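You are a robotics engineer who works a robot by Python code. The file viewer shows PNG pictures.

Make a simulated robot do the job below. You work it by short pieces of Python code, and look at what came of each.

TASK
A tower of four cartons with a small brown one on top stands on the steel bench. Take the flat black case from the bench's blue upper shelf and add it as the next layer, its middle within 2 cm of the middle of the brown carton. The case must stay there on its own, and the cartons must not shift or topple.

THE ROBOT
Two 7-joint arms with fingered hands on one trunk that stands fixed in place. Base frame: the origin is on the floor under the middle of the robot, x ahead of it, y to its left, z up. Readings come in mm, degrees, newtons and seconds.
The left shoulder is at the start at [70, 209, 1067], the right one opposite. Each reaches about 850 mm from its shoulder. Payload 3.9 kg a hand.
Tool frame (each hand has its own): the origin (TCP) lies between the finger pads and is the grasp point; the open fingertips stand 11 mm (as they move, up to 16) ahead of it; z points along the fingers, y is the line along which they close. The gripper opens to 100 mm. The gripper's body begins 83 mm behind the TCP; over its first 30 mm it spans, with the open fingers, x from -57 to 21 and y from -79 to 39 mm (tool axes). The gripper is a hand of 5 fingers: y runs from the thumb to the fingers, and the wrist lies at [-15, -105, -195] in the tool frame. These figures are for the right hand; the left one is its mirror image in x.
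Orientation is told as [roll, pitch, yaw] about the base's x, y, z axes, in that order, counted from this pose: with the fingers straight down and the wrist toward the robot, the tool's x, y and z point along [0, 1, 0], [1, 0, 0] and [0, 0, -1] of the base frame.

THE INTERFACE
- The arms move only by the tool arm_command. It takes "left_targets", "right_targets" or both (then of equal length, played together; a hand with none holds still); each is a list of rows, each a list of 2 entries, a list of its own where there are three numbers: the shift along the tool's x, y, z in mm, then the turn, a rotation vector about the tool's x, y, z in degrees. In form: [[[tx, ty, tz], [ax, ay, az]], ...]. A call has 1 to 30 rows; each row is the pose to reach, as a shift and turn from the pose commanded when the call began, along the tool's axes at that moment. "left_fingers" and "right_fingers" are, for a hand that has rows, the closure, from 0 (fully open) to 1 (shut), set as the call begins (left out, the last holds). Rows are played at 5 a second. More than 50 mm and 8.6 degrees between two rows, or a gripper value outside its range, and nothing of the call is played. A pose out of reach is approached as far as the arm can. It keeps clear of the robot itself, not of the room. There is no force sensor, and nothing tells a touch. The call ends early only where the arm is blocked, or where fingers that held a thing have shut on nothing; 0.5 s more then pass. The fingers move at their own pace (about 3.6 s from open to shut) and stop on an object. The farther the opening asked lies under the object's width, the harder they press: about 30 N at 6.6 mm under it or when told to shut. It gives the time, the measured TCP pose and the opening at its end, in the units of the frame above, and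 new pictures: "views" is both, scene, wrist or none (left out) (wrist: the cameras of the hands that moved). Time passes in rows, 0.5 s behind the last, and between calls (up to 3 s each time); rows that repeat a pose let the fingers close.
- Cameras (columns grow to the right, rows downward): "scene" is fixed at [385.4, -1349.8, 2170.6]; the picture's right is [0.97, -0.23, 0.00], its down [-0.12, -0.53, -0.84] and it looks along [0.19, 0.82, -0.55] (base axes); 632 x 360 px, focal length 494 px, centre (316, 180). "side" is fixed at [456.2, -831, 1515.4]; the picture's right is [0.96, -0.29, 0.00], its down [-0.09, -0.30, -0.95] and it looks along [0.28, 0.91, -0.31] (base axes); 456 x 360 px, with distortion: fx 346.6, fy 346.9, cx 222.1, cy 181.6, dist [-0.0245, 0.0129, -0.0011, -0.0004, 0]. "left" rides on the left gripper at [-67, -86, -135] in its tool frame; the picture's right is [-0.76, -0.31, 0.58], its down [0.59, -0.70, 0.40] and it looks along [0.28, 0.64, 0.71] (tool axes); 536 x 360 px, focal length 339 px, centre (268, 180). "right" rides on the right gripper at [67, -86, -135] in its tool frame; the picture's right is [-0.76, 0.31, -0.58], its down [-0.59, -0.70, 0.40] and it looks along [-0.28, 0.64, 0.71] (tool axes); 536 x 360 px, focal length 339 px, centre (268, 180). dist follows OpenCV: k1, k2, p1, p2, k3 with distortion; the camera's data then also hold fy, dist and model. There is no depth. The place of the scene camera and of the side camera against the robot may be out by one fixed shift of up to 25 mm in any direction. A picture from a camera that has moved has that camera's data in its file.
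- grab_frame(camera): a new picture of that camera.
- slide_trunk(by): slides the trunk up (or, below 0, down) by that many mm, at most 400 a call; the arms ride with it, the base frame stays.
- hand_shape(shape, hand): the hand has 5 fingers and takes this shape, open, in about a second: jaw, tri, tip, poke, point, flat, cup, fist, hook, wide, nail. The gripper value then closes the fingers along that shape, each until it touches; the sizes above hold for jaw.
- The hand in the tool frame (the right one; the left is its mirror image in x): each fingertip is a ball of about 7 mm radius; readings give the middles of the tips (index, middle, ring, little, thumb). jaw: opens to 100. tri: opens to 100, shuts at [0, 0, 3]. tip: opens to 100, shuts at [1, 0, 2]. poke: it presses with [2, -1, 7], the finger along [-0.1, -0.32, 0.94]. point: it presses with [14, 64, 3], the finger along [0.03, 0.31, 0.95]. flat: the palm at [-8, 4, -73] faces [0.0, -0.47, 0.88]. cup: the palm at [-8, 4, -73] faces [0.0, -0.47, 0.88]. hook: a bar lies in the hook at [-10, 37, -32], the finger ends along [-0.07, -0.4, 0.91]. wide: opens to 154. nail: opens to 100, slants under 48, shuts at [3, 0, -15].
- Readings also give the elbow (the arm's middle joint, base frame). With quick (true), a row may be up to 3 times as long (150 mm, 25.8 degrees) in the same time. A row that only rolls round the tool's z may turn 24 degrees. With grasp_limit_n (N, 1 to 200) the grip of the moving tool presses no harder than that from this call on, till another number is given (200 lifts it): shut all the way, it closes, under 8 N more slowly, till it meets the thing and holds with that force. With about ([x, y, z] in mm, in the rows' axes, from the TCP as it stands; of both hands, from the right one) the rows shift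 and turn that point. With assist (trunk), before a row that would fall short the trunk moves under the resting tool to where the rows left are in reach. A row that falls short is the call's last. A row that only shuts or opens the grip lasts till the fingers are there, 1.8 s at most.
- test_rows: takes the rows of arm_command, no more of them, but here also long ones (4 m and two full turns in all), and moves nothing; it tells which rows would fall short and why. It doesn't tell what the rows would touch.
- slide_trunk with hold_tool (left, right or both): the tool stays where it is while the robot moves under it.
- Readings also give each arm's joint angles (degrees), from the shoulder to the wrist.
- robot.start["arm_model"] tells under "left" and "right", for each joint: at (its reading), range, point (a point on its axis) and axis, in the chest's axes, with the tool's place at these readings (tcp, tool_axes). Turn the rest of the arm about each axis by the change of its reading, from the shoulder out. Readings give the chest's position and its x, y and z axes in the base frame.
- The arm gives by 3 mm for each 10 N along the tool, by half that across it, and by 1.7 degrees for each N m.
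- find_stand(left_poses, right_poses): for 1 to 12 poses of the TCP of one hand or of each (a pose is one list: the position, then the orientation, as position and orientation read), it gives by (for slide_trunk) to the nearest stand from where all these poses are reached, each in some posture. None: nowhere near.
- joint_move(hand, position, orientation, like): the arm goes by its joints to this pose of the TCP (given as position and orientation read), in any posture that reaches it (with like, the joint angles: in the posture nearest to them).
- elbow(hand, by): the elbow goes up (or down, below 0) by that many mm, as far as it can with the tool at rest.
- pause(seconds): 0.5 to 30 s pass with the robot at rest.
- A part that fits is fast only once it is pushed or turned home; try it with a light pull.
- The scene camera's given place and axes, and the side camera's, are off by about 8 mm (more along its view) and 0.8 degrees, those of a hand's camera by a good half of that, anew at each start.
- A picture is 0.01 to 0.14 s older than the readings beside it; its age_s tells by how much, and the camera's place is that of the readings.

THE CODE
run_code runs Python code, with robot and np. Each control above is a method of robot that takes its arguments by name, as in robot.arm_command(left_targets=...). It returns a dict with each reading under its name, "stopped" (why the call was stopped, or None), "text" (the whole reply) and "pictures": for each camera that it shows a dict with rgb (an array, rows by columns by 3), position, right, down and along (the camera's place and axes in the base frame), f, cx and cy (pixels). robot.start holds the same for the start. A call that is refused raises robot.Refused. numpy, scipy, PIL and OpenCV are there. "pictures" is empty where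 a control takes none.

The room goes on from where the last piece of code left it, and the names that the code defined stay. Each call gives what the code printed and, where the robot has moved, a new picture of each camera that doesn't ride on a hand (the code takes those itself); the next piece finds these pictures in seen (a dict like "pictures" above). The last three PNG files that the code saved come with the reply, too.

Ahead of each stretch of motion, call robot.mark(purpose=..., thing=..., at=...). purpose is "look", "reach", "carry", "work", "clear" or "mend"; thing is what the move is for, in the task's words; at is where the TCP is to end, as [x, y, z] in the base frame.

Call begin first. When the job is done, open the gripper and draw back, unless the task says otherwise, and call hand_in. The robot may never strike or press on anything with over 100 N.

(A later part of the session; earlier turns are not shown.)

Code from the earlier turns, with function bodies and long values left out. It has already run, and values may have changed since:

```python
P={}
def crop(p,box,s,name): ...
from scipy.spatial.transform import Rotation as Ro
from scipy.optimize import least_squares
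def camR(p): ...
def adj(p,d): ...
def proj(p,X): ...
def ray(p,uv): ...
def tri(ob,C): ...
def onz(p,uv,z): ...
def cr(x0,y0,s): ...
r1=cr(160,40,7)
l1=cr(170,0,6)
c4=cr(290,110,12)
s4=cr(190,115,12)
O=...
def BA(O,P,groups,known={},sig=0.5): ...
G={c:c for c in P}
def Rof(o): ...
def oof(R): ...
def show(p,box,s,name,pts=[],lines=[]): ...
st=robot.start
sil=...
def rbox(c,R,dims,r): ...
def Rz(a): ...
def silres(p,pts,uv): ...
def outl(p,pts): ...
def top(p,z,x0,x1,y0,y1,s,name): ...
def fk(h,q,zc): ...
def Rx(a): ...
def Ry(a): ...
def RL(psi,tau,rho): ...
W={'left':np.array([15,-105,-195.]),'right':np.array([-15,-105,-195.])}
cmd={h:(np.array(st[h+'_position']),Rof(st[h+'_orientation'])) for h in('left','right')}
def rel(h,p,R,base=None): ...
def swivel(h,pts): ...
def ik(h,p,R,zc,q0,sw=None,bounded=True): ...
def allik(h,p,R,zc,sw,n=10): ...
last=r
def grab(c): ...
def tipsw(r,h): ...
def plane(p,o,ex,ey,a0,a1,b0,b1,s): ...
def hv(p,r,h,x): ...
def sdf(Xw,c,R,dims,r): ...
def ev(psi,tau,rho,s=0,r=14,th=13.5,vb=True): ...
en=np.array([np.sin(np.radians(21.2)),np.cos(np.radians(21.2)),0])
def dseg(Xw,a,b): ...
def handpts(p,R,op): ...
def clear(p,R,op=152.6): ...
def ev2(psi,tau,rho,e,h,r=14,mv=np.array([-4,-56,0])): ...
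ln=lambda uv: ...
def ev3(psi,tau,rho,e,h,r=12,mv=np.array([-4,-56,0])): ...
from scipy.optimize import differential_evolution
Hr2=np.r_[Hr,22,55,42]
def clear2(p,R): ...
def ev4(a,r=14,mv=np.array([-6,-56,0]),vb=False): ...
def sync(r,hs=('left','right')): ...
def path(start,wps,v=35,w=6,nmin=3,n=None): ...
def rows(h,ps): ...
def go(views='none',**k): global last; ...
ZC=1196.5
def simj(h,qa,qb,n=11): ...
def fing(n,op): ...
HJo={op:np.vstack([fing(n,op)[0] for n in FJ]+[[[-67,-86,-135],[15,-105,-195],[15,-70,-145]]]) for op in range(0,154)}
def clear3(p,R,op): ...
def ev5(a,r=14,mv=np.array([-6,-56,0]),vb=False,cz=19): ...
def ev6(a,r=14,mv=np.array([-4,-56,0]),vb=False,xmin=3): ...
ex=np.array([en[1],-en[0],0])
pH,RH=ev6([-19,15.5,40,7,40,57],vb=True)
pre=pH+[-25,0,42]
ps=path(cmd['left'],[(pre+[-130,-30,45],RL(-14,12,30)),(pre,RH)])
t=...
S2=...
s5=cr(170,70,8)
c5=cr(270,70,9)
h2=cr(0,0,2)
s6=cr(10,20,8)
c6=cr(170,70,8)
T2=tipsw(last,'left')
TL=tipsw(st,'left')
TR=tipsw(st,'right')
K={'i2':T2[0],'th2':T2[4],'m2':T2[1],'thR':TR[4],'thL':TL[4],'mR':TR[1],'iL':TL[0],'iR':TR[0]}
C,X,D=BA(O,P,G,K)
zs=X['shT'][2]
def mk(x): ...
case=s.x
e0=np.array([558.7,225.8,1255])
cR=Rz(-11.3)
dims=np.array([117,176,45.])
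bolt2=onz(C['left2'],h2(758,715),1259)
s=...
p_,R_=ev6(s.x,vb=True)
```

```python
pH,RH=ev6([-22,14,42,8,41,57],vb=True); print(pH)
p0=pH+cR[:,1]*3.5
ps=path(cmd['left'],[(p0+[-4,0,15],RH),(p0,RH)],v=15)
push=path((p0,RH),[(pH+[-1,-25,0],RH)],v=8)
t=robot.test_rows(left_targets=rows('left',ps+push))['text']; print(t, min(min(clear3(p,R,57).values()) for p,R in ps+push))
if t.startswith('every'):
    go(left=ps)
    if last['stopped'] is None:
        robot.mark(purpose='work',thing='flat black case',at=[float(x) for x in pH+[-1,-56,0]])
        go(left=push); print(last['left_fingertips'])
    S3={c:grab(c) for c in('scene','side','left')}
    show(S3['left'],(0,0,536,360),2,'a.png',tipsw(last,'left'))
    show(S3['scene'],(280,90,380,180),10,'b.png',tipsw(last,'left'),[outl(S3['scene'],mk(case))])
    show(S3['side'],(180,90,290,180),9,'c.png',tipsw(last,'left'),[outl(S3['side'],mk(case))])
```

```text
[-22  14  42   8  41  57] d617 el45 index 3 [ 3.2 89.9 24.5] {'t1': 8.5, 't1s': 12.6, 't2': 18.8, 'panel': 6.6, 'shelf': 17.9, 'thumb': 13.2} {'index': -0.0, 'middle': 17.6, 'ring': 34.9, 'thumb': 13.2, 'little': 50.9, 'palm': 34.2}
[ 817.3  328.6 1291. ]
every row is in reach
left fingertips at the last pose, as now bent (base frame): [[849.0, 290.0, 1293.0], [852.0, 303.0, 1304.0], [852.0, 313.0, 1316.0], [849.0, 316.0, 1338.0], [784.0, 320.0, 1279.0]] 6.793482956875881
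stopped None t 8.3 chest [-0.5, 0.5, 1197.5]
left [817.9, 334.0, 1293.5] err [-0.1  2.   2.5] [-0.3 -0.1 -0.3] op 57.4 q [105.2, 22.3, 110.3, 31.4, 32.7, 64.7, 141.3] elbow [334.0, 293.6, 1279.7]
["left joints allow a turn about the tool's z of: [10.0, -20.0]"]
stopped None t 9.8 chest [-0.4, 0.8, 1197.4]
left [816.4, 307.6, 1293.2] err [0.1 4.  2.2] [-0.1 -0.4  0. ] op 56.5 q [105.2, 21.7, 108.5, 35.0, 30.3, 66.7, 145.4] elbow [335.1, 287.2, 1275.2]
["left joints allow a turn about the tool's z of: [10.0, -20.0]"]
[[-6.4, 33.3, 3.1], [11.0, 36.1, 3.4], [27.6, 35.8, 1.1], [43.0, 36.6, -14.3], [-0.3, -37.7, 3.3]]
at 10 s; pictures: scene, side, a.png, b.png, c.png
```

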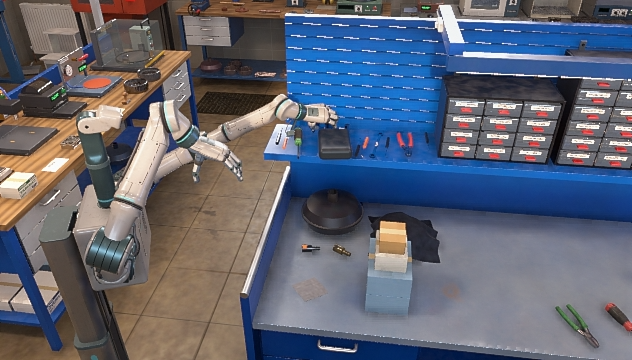

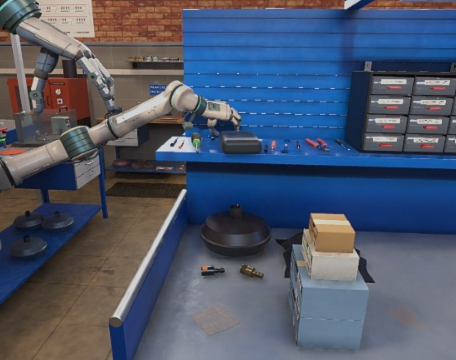

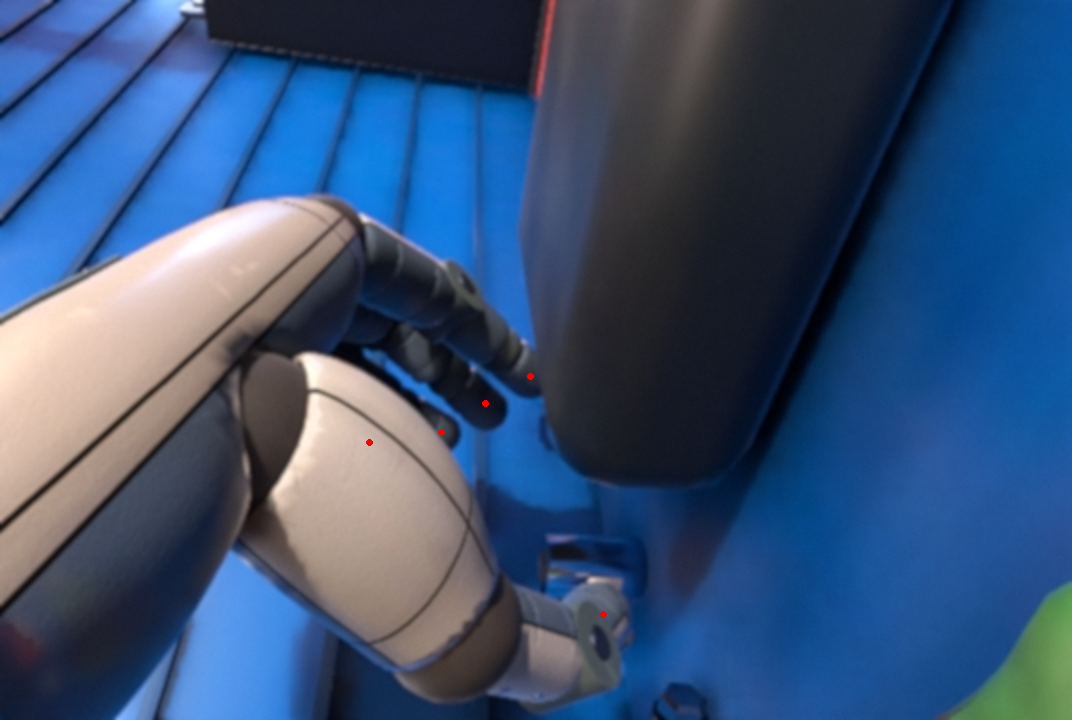

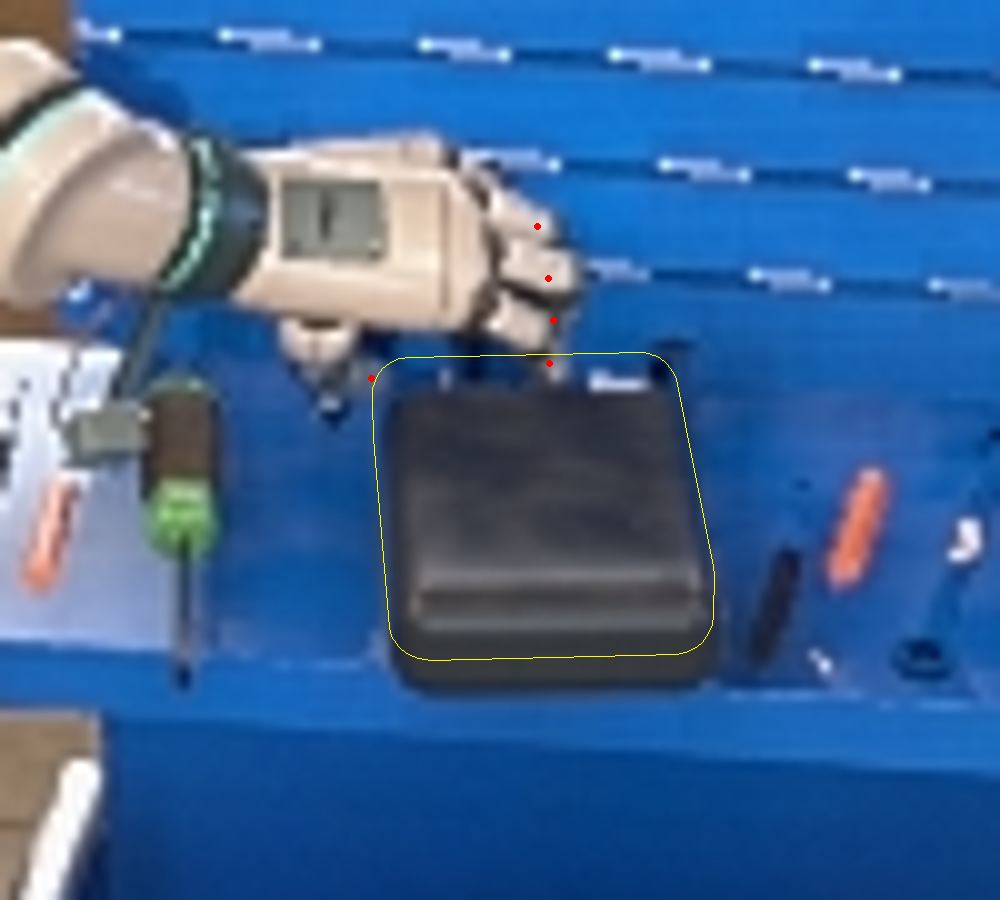

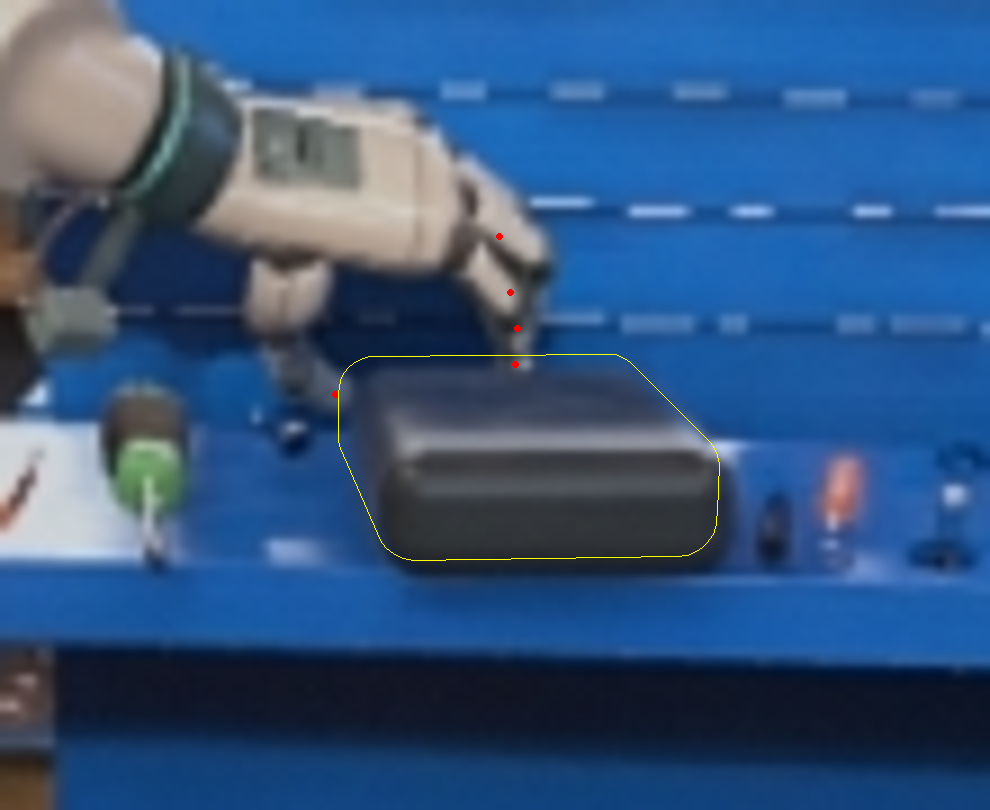

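```python
def fitcase(S,sl,x0):
    f=lambda x:np.r_[x,case[3:]]
    s=least_squares(lambda x:np.concatenate([silres(S[c],mk(f(x)),sl[c])*(0.4 if c in('left','right') else 1) for c in sl]),x0,diff_step=1e-4)
    print(s.x,'edge coord',round((np.r_[s.x[:2],0]-e0)@en,1),s.fun); return f(s.x)
a=cr(280,90,10); b=cr(180,90,9)
sl={'left':[h2(*q) for q in[(555,10),(520,235),(540,380),(570,460),(650,485),(735,465),(830,270),(945,20)]],
'scene':[a(*q) for q in[(380,430),(385,550),(392,660),(450,694),(660,694),(720,650),(702,500),(680,405),(500,390)]],
'side':[b(*q) for q in[(347,420),(380,530),(440,575),(690,575),(735,510),(690,425),(600,368),(420,368)]]}
case3=fitcase(S3,sl,[820,195,-13])
```

```text
[818.6 194.  -12.3] edge coord 64.4 [ 0.1  0.2  0.7 -0.2  0.3 -0.5 -0.3 -0.1  0.2  0.2  0.1  0.1  0.4 -0.  -0.2 -0.7 -0.6  0.5 -0.2 -0.2  0.1  0.1 -0.5 -0.3 -0.2]
at 10 s; pictures: none, as the robot has not moved
```

```python
tgt=cmd['left'][0]+[4,-32.5,0]
robot.mark(purpose='work',thing='flat black case',at=[float(x) for x in tgt])
go(left=path(cmd['left'],[(tgt,RH)],v=8))
S4={c:grab(c) for c in('scene','side','left')}
guess=np.r_[813.5,163.5,-18,case[3:]]
show(S4['left'],(0,0,536,360),2,'a.png',[],[outl(S4['left'],mk(guess))])
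show(S4['scene'],(280,90,380,180),10,'b.png',[],[outl(S4['scene'],mk(guess))])
show(S4['side'],(180,90,290,180),9,'c.png',[],[outl(S4['side'],mk(guess))])
```

```text
stopped None t 11.5 chest [-0.3, 0.8, 1197.5]
left [819.4, 273.8, 1294.4] err [-0.9  2.7  3.4] [-0.1 -0.3 -0. ] op 57.5 q [105.7, 17.9, 107.3, 33.4, 29.0, 67.5, 148.0] elbow [339.1, 268.2, 1280.3]
["left joints allow a turn about the tool's z of: [10.0, -20.0]"]
at 11 s; pictures: scene, side, a.png, b.png, c.png
```

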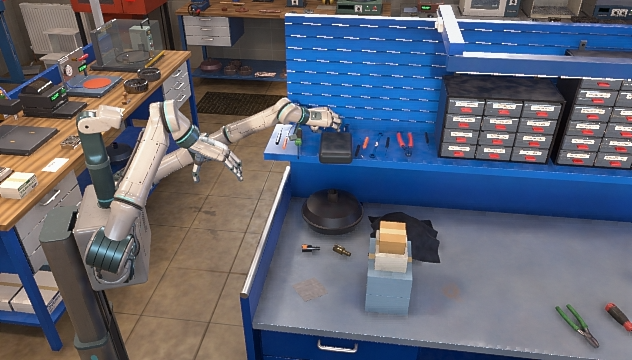

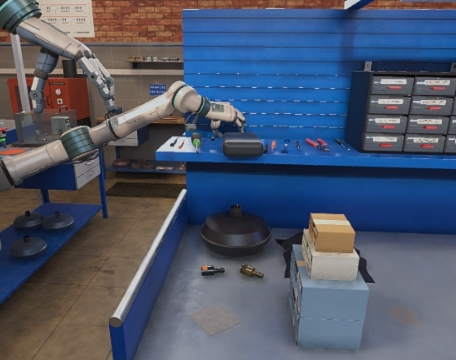

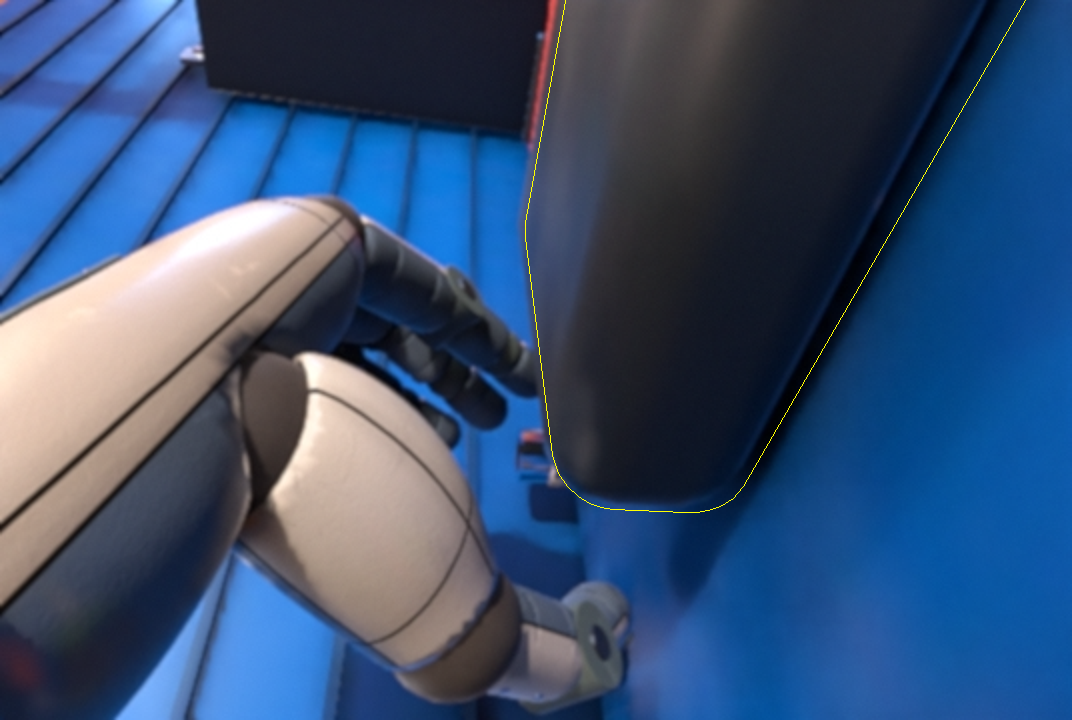

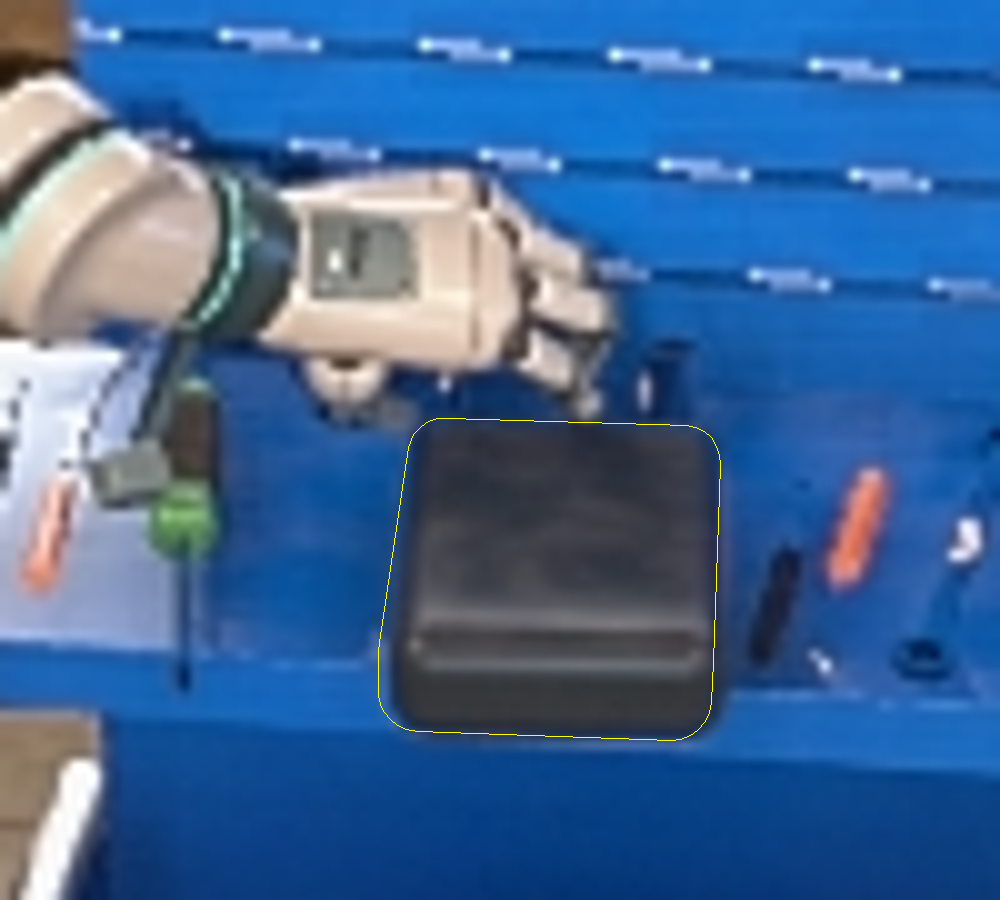

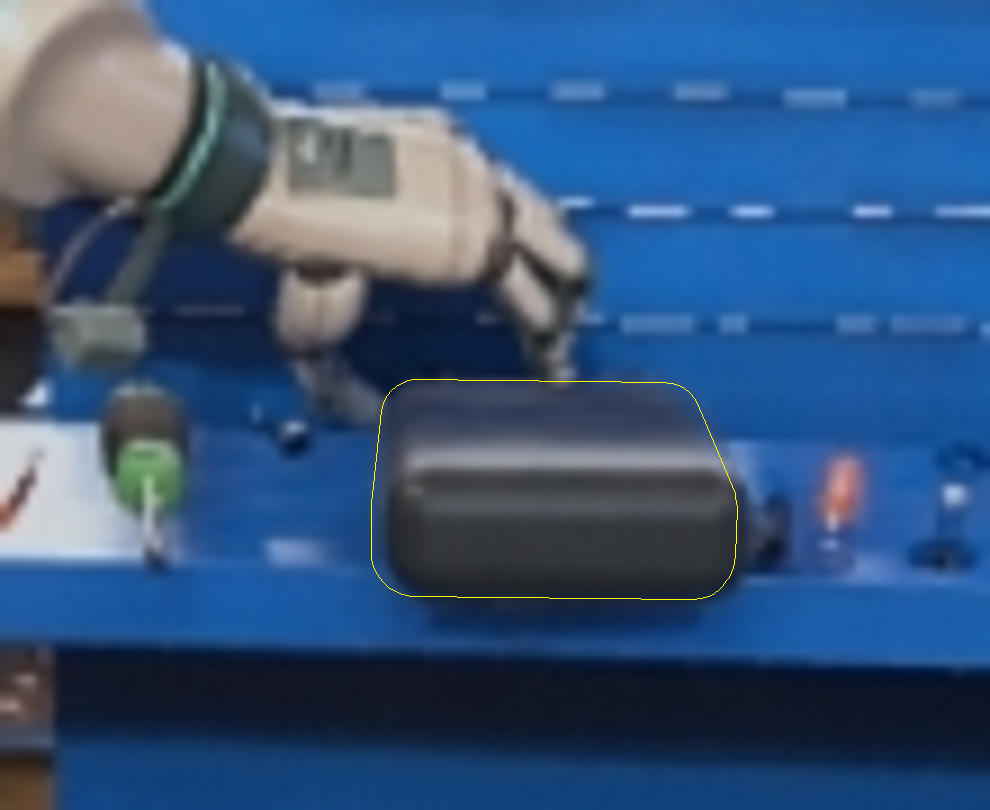

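```python
sl={'left':[h2(*q) for q in[(560,10),(521,225),(535,380),(565,485),(650,507),(730,485),(850,265),(978,20)]],
'scene':[a(*q) for q in[(412,450),(400,580),(393,690),(450,734),(660,740),(724,690),(723,560),(720,450),(520,420),(660,424)]],
'side':[b(*q) for q in[(386,430),(385,540),(440,597),(700,599),(749,540),(722,440),(650,382),(450,380)]]}
case4=fitcase(S4,sl,[816,163,-16])
c4C=np.r_[case4[:2],1276.5]; c4R=Rz(case4[2]); SHR=np.array([70,-208.7,1197.])
MIR=np.array([-1,1,1])
for yaw,d,lat in[(40,59,0),(43,59,0),(45,59,0),(48,59,0),(50,59,0),(43,59,-3),(45,59,-3)]:
    R=RL(yaw,90,0); thp=c4C-R[:,2]*d+R[:,0]*lat; p=thp-R[:,2]*3.5
    tp=np.array([[6,30,4.4],[-11,30,3.4],[-27.6,30,1],[-43,30,-14],[0,-30,3.4]])@R.T+p
    print(yaw,d,lat,p,'reach',round(np.linalg.norm(p+R@W['right']-SHR)),'thumb edge',round((thp-e0)@en,1),np.round(((tp-c4C)@c4R)[:,:2]).tolist())
```

```text
[819.  165.4 -17. ] edge coord 37.8 [ 0.2  0.4  0.9  0.2  0.2 -0.2 -0.4 -1.2  0.5  0.3  0.3  0.6  0.6 -0.5 -0.7 -0.9 -0.4 -0.4  0.5  0.6  0.3  0.3 -0.4 -0.4 -0.2 -0.2]
40 59 0 [ 771.1  125.2 1276.5] reach 595 thumb edge -13.9 [[-37.0, -45.0], [-23.0, -56.0], [-10.0, -67.0], [-6.0, -88.0], [-32.0, -50.0]]
43 59 0 [ 773.3  122.7 1276.5] reach 601 thumb edge -15.3 [[-34.0, -47.0], [-20.0, -57.0], [-7.0, -67.0], [-1.0, -88.0], [-30.0, -51.0]]
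45 59 0 [ 774.8  121.2 1276.5] reach 606 thumb edge -16.2 [[-33.0, -49.0], [-18.0, -57.0], [-4.0, -67.0], [2.0, -88.0], [-28.0, -52.0]]
48 59 0 [ 777.2  118.9 1276.5] reach 613 thumb edge -17.4 [[-30.0, -50.0], [-15.0, -58.0], [-1.0, -67.0], [7.0, -88.0], [-25.0, -54.0]]
50 59 0 [ 778.8  117.5 1276.5] reach 619 thumb edge -18.1 [[-28.0, -51.0], [-13.0, -59.0], [1.0, -67.0], [10.0, -87.0], [-23.0, -54.0]]
43 59 -3 [ 775.3  120.5 1276.5] reach 603 thumb edge -16.6 [[-32.0, -49.0], [-17.0, -58.0], [-4.0, -69.0], [2.0, -89.0], [-27.0, -53.0]]
45 59 -3 [ 776.9  119.  1276.5] reach 607 thumb edge -17.4 [[-30.0, -50.0], [-15.0, -59.0], [-2.0, -69.0], [5.0, -89.0], [-25.0, -54.0]]
at 11 s; pictures: none, as the robot has not moved
```

```python
p=cmd['left'][0]
ps=path(cmd['left'],[(p+[-12,5,22],RH),(p+[-60,8,65],RH),(np.array([570,285,1410.]),RL(-16,14,30))])
t=robot.test_rows(left_targets=rows('left',ps))['text']; print(len(ps),t,min(min(clear3(q,R,57).values()) for q,R in ps),[round((sdf(q+HJo[57]@R.T,c4C,c4R,dims,14)-Hr2).min()) for q,R in ps])
if t.startswith('every'):
    robot.mark(purpose='clear',thing='flat black case',at=[570,285,1410])
    go(left=ps)
RG=RL(44,90,0); pG=c4C-RG[:,2]*(61+3.5)+RG[:,0]*(-1); preR=pG-RG[:,2]*85
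qR,e=ik('right',preR,RG,ZC,np.array([95,5,70,60,-90,56,0.]),60); print(pG,preR,qR,e,oof(RG),np.abs(Rof(oof(RG))-RG).max()); simj('right',last['right_joint angles'],qR)
```

```text
12 every row is in reach
left fingertips at the last pose, as now bent (base frame): [[603.0, 274.0, 1412.0], [606.0, 289.0, 1420.0], [607.0, 301.0, 1431.0], [605.0, 308.0, 1451.0], [536.0, 298.0, 1398.0]] 22.789006732884673 [2, 14, 29, 47, 64, 87, 112, 139, 166, 190, 204, 209]
stopped None t 14.4 chest [0.2, -1.1, 1199.0]
left [569.8, 285.9, 1409.1] err [-0.2  0.9 -0.9] [-0.   0.2  0.1] op 58.3 q [124.7, 51.1, 106.2, 87.7, 29.8, 114.4, 148.7] elbow [233.8, 414.4, 1321.1]
["left joints allow a turn about the tool's z of: [80.0, -60.0]"]
[ 773.3  119.8 1276.5] [ 712.1   60.8 1276.5] [108.7  22.4  57.5  76.8 -82.9  65.7 -19.4] 5.516642630654835e-13 [ 44. -90.   0.] 2.220446049250313e-16
0.0 [ 387.4 -192.5 1435.6] z [-0.0, -0.0, -1.0] wrist [ 282.5 -207.3 1630.7] sds 417 panel 630
0.1 [ 437.  -142.7 1416.6] z [-0.0, 0.14, -0.99] wrist [ 334.6 -195.1 1606.5] sds 345 panel 572
0.2 [ 490.3  -97.3 1400.9] z [0.04, 0.26, -0.96] wrist [ 383.6 -182.8 1575.8] sds 283 panel 507
0.3 [ 544.4  -57.7 1387. ] z [0.11, 0.37, -0.92] wrist [ 428.6 -170.5 1539.1] sds 235 panel 450
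0.4 [ 595.9  -24.2 1373.8] z [0.21, 0.47, -0.86] wrist [ 468.9 -158.3 1497. ] sds 205 panel 402
0.5 [ 641.3    3.5 1360.5] z [0.32, 0.54, -0.78] wrist [ 503.8 -146.1 1450.1] sds 189 panel 364
0.6 [ 677.8   26.  1346.8] z [0.44, 0.61, -0.66] wrist [ 532.9 -133.9 1399.1] sds 147 panel 337
0.7 [ 703.4   43.4 1332.2] z [0.54, 0.66, -0.53] wrist [ 555.5 -121.7 1344.9] sds 115 panel 321
0.8 [ 717.2   55.6 1316.1] z [0.63, 0.69, -0.36] wrist [ 571.5 -109.6 1288.3] sds 98 panel 316
0.9 [ 719.5   61.7 1297.9] z [0.68, 0.71, -0.19] wrist [ 580.4  -97.5 1230.1] sds 92 panel 322
1.0 [ 712.1   60.8 1276.5] z [0.72, 0.69, 0.0] wrist [ 582.4  -85.4 1171.3] sds 96 panel 334
at 14 s; pictures: scene, side
```

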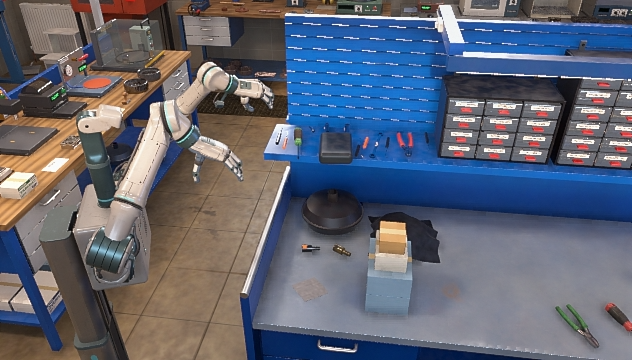

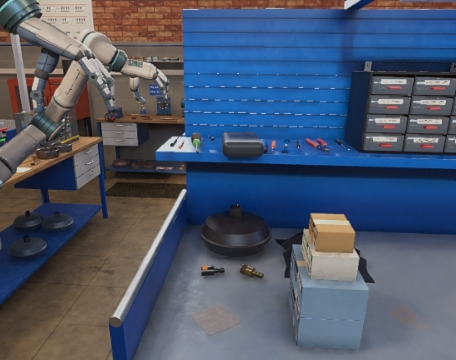

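```python
preR=pG-RG[:,2]*100
qR,e=ik('right',preR,RG,1199,qR,60)
robot.mark(purpose='reach',thing='flat black case',at=[float(x) for x in pG])
try:
    last=robot.joint_move(hand='right',position=[float(x) for x in preR],orientation=[0,-90,44],like=[float(x) for x in qR]); print(last['text']); sync(last,['right'])
    print(np.degrees(Ro.from_matrix(cmd['right'][1]@RG.T).as_rotvec()),cmd['right'][0]-preR)
    S5={c:grab(c) for c in('scene','side','left','right')}
    sh=[[e0+ex*t+[0,0,z] for t in(100,700)] for z in(0,-29)]
    show(S5['right'],(0,0,536,360),2,'a.png',tipsw(last,'right'),[outl(S5['right'],mk(case4))]+sh)
    show(S5['left'],(0,0,536,360),2,'b.png',[],[outl(S5['left'],mk(case4))]+sh)
    show(S5['side'],(130,90,330,250),5,'c.png',tipsw(last,'right'),[outl(S5['side'],mk(case4))])
except robot.Refused as e: print('refused',e)
```

```text
refused it found no way there; nothing moved
at 14 s; pictures: scene, side
```

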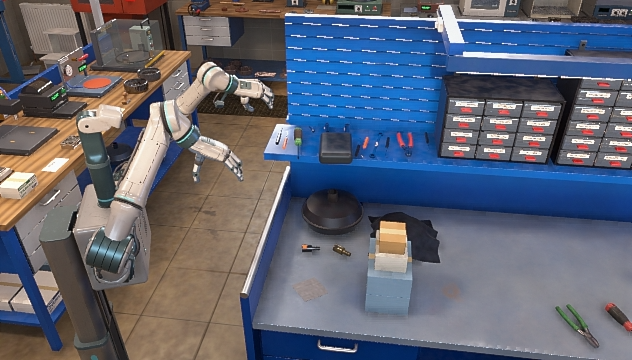

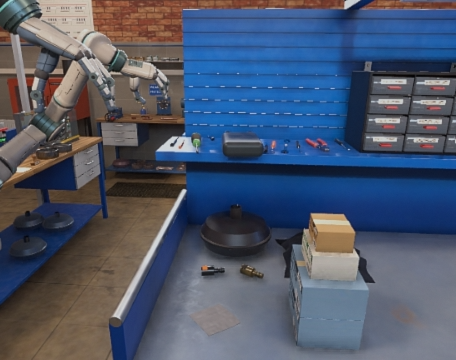

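```python
sync(last,['right']); print(last['right_joint angles'],qR)
bc=np.mean([X[n] for n in['bA','bB','bC','bD']],0); print(bc)
RP=RL(-21,90,0); pP=bc+[0,0,22]-RP[:,2]*67
qa=np.array(last['right_joint angles'])
def jpath(qa,qb,n):
    t=(np.arange(n)+.5)/n; vel=np.clip(np.minimum(t,1-t)/.2,0,1); s=np.cumsum(vel)/vel.sum()
    return [fk('right',qa*(1-u)+qb*u,1199)[:2] for u in s]
rest=[(pG,RG),(pG+[0,0,20],RG),(np.array([800,-30,1290.]),RL(12,90,0)),(pP+[0,0,50],RP),(pP,RP)]
for sw in(40,60,75,90,110):
    qb,e=ik('right',preR,RG,1199,qR,sw)
    ps=jpath(qa,qb,20)
    print(sw,qb,robot.test_rows(right_targets=rows('right',ps+rest))['text'][:330])
```

```text
[168.6, 47.5, 70.5, 90.5, -17.0, -127.8, 86.7] [109.9  25.2  56.6  81.  -83.1  67.  -20.9]
[ 898.3 -217.2 1169.6]
40 [120.8  15.8  38.3  81.  -74.7  79.6 -18.2] every row is in reach
right fingertips at the last pose, as now bent (base frame): [[837.0, -187.0, 1247.0], [835.0, -205.0, 1249.0], [825.0, -219.0, 1249.0], [800.0, -226.0, 1245.0], [838.0, -194.0, 1134.0]]
60 [109.9  25.2  56.6  81.  -83.1  67.  -20.9] every row is in reach
right fingertips at the last pose, as now bent (base frame): [[837.0, -187.0, 1247.0], [835.0, -205.0, 1249.0], [825.0, -219.0, 1249.0], [800.0, -226.0, 1245.0], [838.0, -194.0, 1134.0]]
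75 [ 99.3  29.7  72.3  81.  -89.6  56.9 -21.7] every row is in reach
right fingertips at the last pose, as now bent (base frame): [[837.0, -187.0, 1247.0], [835.0, -205.0, 1249.0], [825.0, -219.0, 1249.0], [800.0, -226.0, 1245.0], [838.0, -194.0, 1134.0]]
90 [ 87.4  31.3  89.2  81.  -96.8  46.3 -21. ] every row is in reach
right fingertips at the last pose, as now bent (base frame): [[837.0, -187.0, 1247.0], [835.0, -205.0, 1249.0], [825.0, -219.0, 1249.0], [800.0, -226.0, 1245.0], [838.0, -194.0, 1134.0]]
110 [  71.6   28.8  111.6   81.  -110.1   32.3  -15.9] every row is in reach
right fingertips at the last pose, as now bent (base frame): [[837.0, -187.0, 1247.0], [835.0, -205.0, 1249.0], [825.0, -219.0, 1249.0], [800.0, -226.0, 1245.0], [838.0, -194.0, 1134.0]]
at 14 s; pictures: scene, side
```

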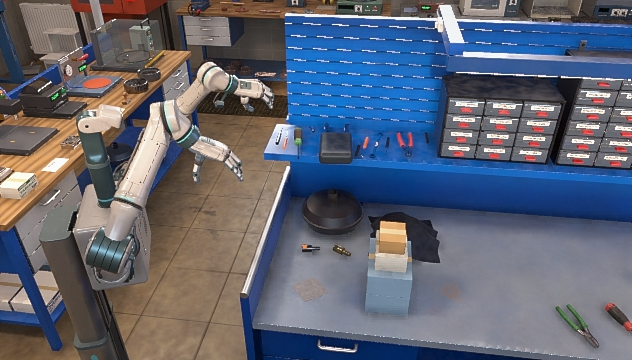

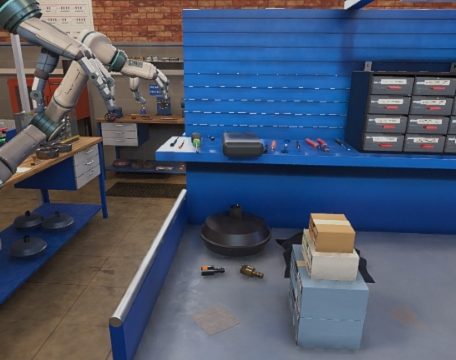

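```python
preR=pG-RG[:,2]*85
qb,e=ik('right',preR,RG,1199,qR,60); ps=jpath(qa,qb,20); ps[-1]=(preR,RG)
t=robot.test_rows(right_targets=rows('right',ps+rest))['text']; print(t[:200])
if t.startswith('every'):
    go(right=ps,right_fingers=0.18)
    S5={c:grab(c) for c in('scene','side','left','right')}
    sh=[[e0+ex*t+[0,0,z] for t in(100,700)] for z in(0,-29)]
    show(S5['right'],(0,0,536,360),2,'a.png',tipsw(last,'right'),[outl(S5['right'],mk(case4))]+sh)
    show(S5['left'],(0,0,536,360),2,'b.png',[],[outl(S5['left'],mk(case4))]+sh)
    show(S5['side'],(130,90,330,250),5,'c.png',tipsw(last,'right'),[outl(S5['side'],mk(case4))])
```

```text
every row is in reach
right fingertips at the last pose, as now bent (base frame): [[837.0, -187.0, 1247.0], [835.0, -205.0, 1249.0], [825.0, -219.0, 1249.0], [800.0, -226.0, 1245.0], [838.0, -194.0, 
stopped None t 18.6 chest [0.2, -0.8, 1198.5]
right [711.3, 60.9, 1278.9] err [-0.8  0.1  2.4] [ 0.2 -0.   0.2] op 77.5 q [58.5, 17.0, 134.5, 76.9, -146.5, 18.7, 9.3] elbow [321.9, -273.4, 1070.4]
["right joints allow a turn about the tool's z of: [10.0, -220.0]"]
at 19 s; pictures: scene, side, a.png, b.png, c.png
```

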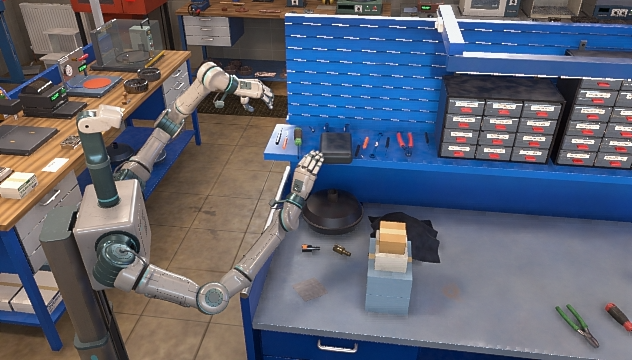

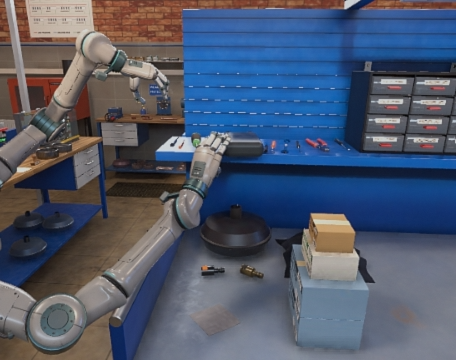

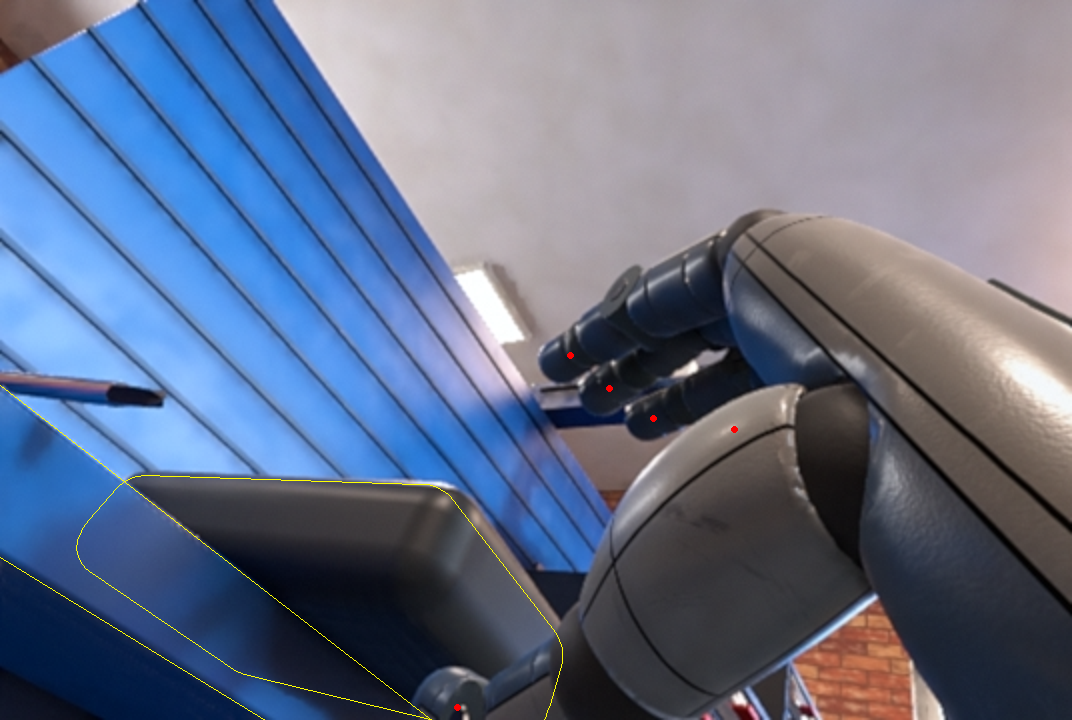

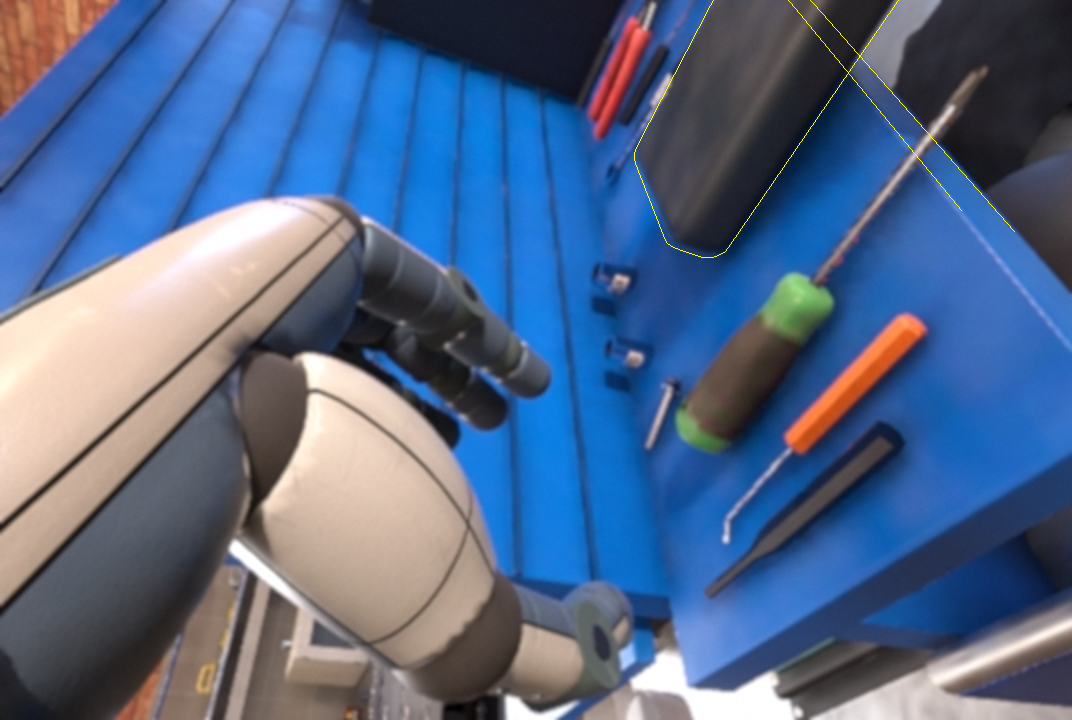

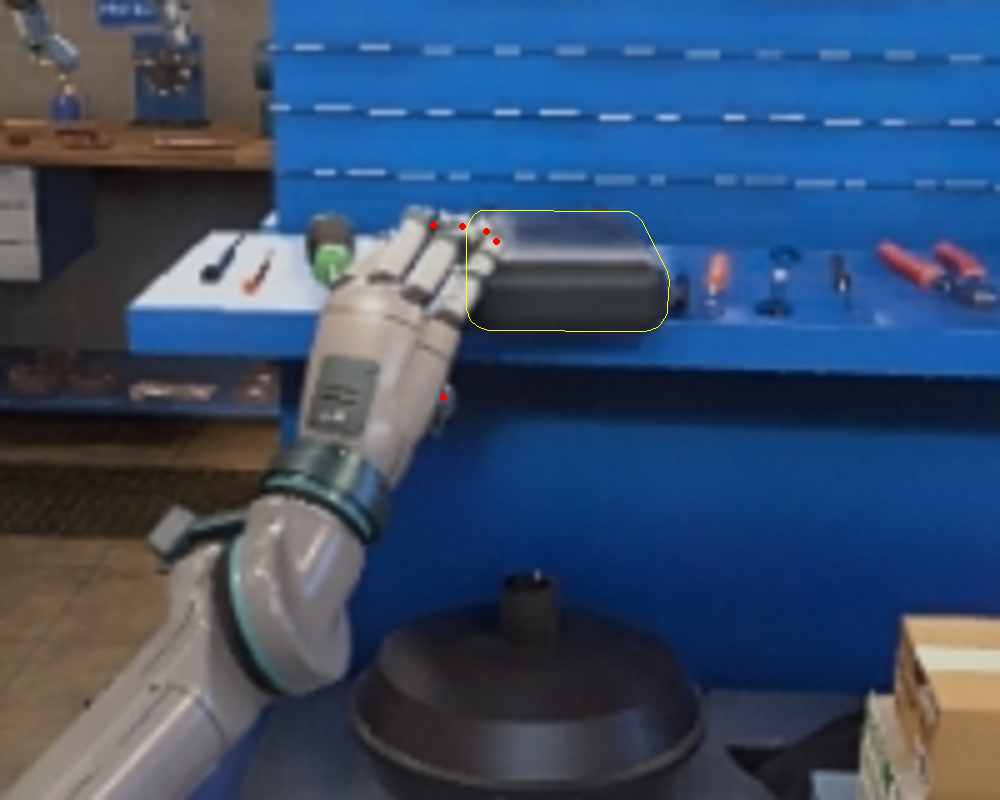

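```python
robot.mark(purpose='reach',thing='flat black case',at=[float(x) for x in pG])
last=robot.elbow(hand='right',by=150); print(last['stopped'],last['right_joint angles'],last['right_elbow'],last['right_position'],last['chest position'])
sync(last,['right'])
pG2=pG-RG[:,2]*1+[0,0,-0.5]
ps=path(cmd['right'],[(pG2,RG)],v=16)
t=robot.test_rows(right_targets=rows('right',ps+rest[1:]))['text']; print(t[:100])
if t.startswith('every'):
    go(right=ps)
    S6={c:grab(c) for c in('scene','side','left','right')}
    show(S6['right'],(0,0,536,360),2,'a.png',tipsw(last,'right'),[outl(S6['right'],mk(case4))]+sh)
    show(S6['scene'],(280,110,380,200),9,'b.png',tipsw(last,'right'),[outl(S6['scene'],mk(case4))])
    show(S6['side'],(180,110,290,200),9,'c.png',tipsw(last,'right'),[outl(S6['side'],mk(case4))])
    print((tipsw(last,'right')-c4C)@c4R,(tipsw(last,'right')-e0)@en)
```

```text
None [94.5, 27.5, 79.1, 76.8, -92.7, 52.3, -20.2] [341.5, -316.5, 1213.2] [711.1, 60.8, 1279.0] [-0.0, 0.7, 1198.4]
every row is in reach
right fingertips at the last pose, as now bent (base frame): [[840.0, -188.0, 
stopped None t 22.2 chest [-0.0, 0.2, 1198.4]
right [771.2, 119.8, 1272.1] err [-1.4  0.7 -3.9] [-0.1  0.1  0.2] op 77.5 q [93.4, 5.3, 74.6, 44.1, -98.1, 52.9, -4.7] elbow [359.1, -204.5, 1208.2]
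["right joints allow a turn about the tool's z of: [190.0, -30.0]"]
[[-36.9 -53.   42.8]
 [-21.3 -59.7  43.9]
 [ -8.2 -69.7  43.2]
 [ -3.3 -93.   42.8]
 [-30.9 -54.9 -53.5]] [-17.8 -23.3 -32.3 -55.3 -19.2]
at 22 s; pictures: scene, side, a.png, b.png, c.png
```

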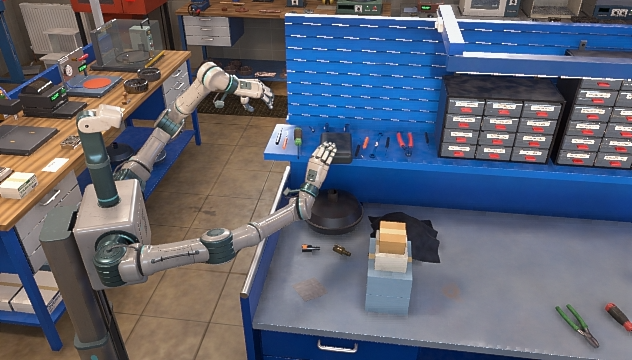

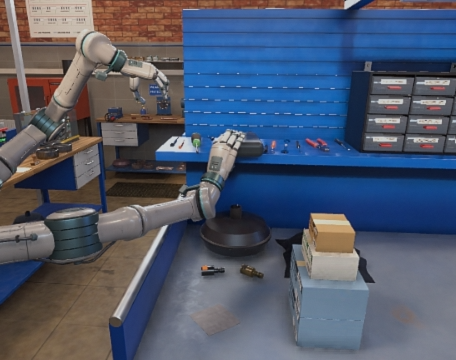

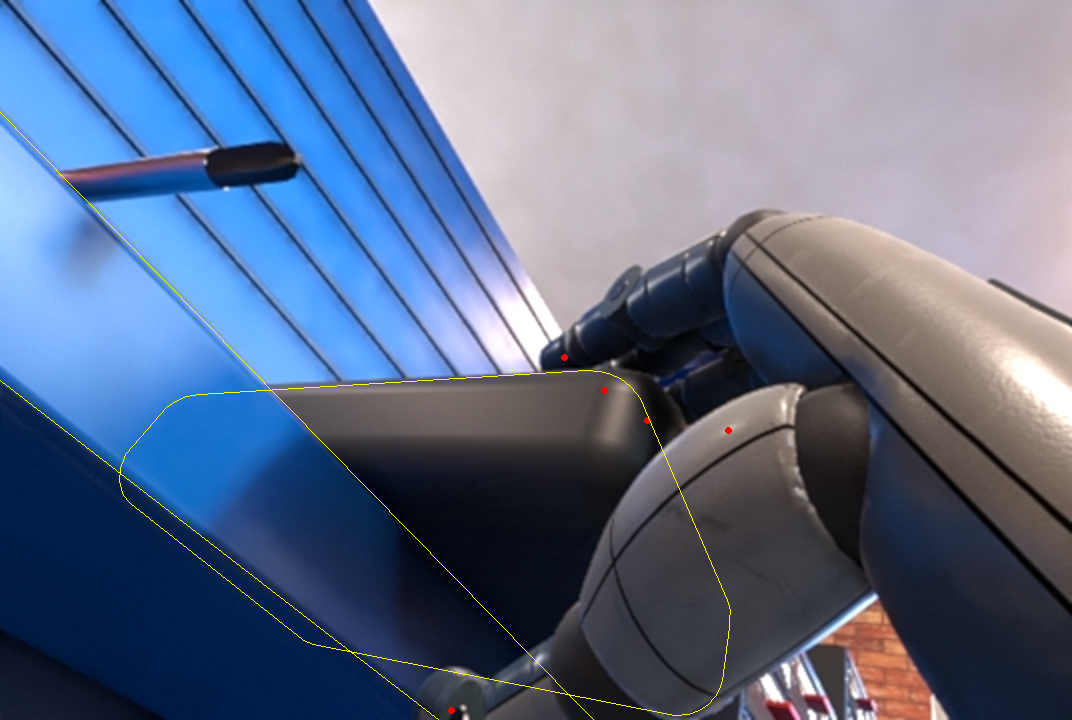

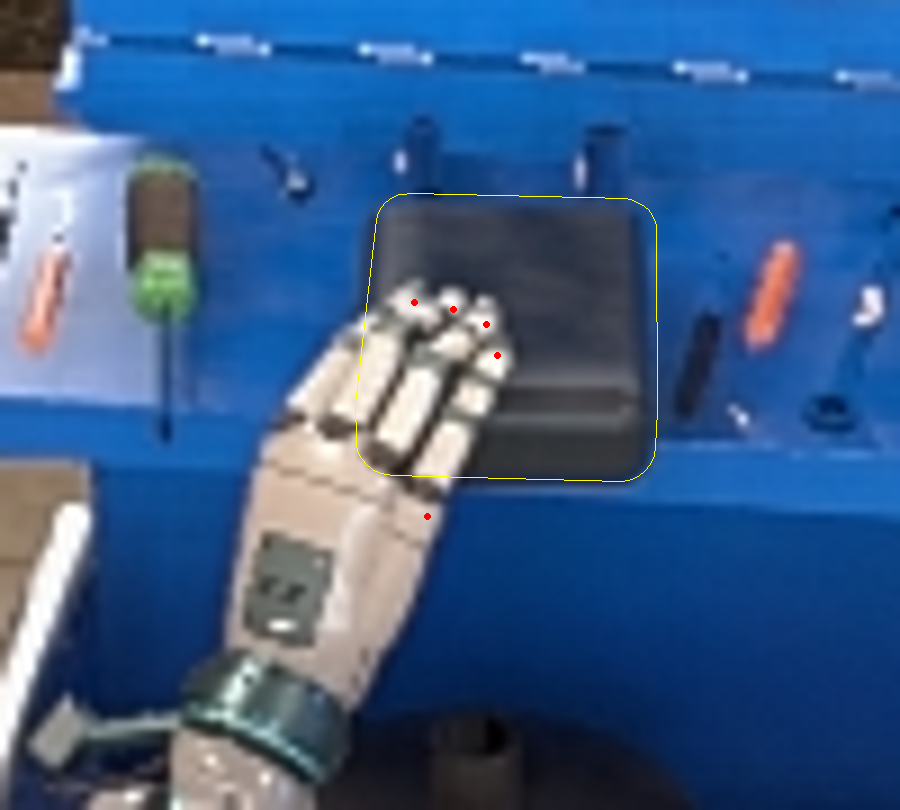

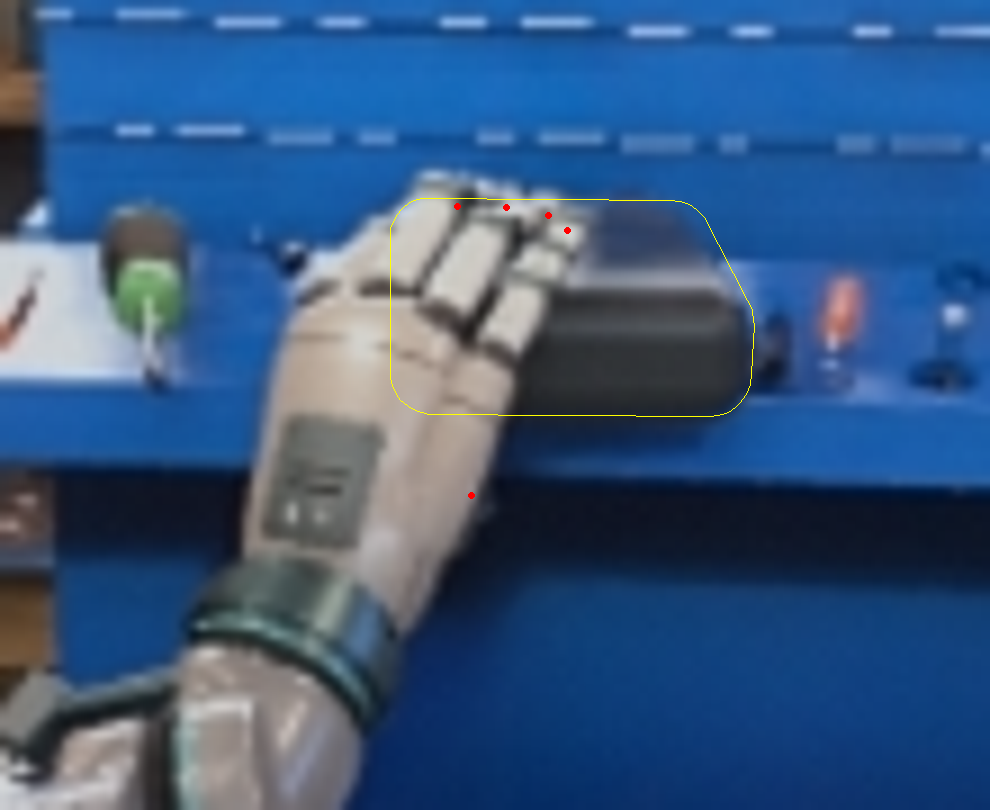

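```python
p=cmd['right'][0]+[0,0,5]
go(right=[(cmd['right'][0]+[0,0,2.5],RG)]+[(p,RG)]*7,right_fingers=1.0)
print(last['right_fingertips'])
S7={c:grab(c) for c in('scene','side','left','right')}
show(S7['right'],(0,0,536,360),2,'a.png',tipsw(last,'right'),[outl(S7['right'],mk(case4))]+sh)
show(S7['left'],(260,0,536,200),4,'b.png',tipsw(last,'right'),[outl(S7['left'],mk(case4))])
show(S7['side'],(180,110,290,200),9,'c.png',tipsw(last,'right'),[outl(S7['side'],mk(case4))])
print((tipsw(last,'right')-c4C)@c4R,(tipsw(last,'right')-e0)@en)
```

```text
stopped None t 24.3 chest [-0.2, 0.4, 1198.4]
right [772.1, 119.4, 1279.5] err [-0.5  0.3 -1.5] [-0.2 -0.1  0. ] op 42.8 q [94.0, 5.4, 74.7, 44.3, -97.6, 52.3, -4.6] elbow [359.8, -208.0, 1214.0]
["right joints allow a turn about the tool's z of: [190.0, -30.0]"]
[[6.8, 28.2, 3.7], [-11.1, 26.5, 4.3], [-26.8, 26.1, 1.4], [-43.0, 26.6, -11.8], [0.3, -30.6, 3.0]]
[[-35.6 -51.1  31.2]
 [-19.6 -59.2  29.5]
 [ -7.3 -69.4  29.2]
 [  0.5 -88.8  29.8]
 [-30.1 -55.  -27.6]] [-15.8 -22.7 -31.9 -50.7 -19.2]
at 24 s; pictures: scene, side, a.png, b.png, c.png
```

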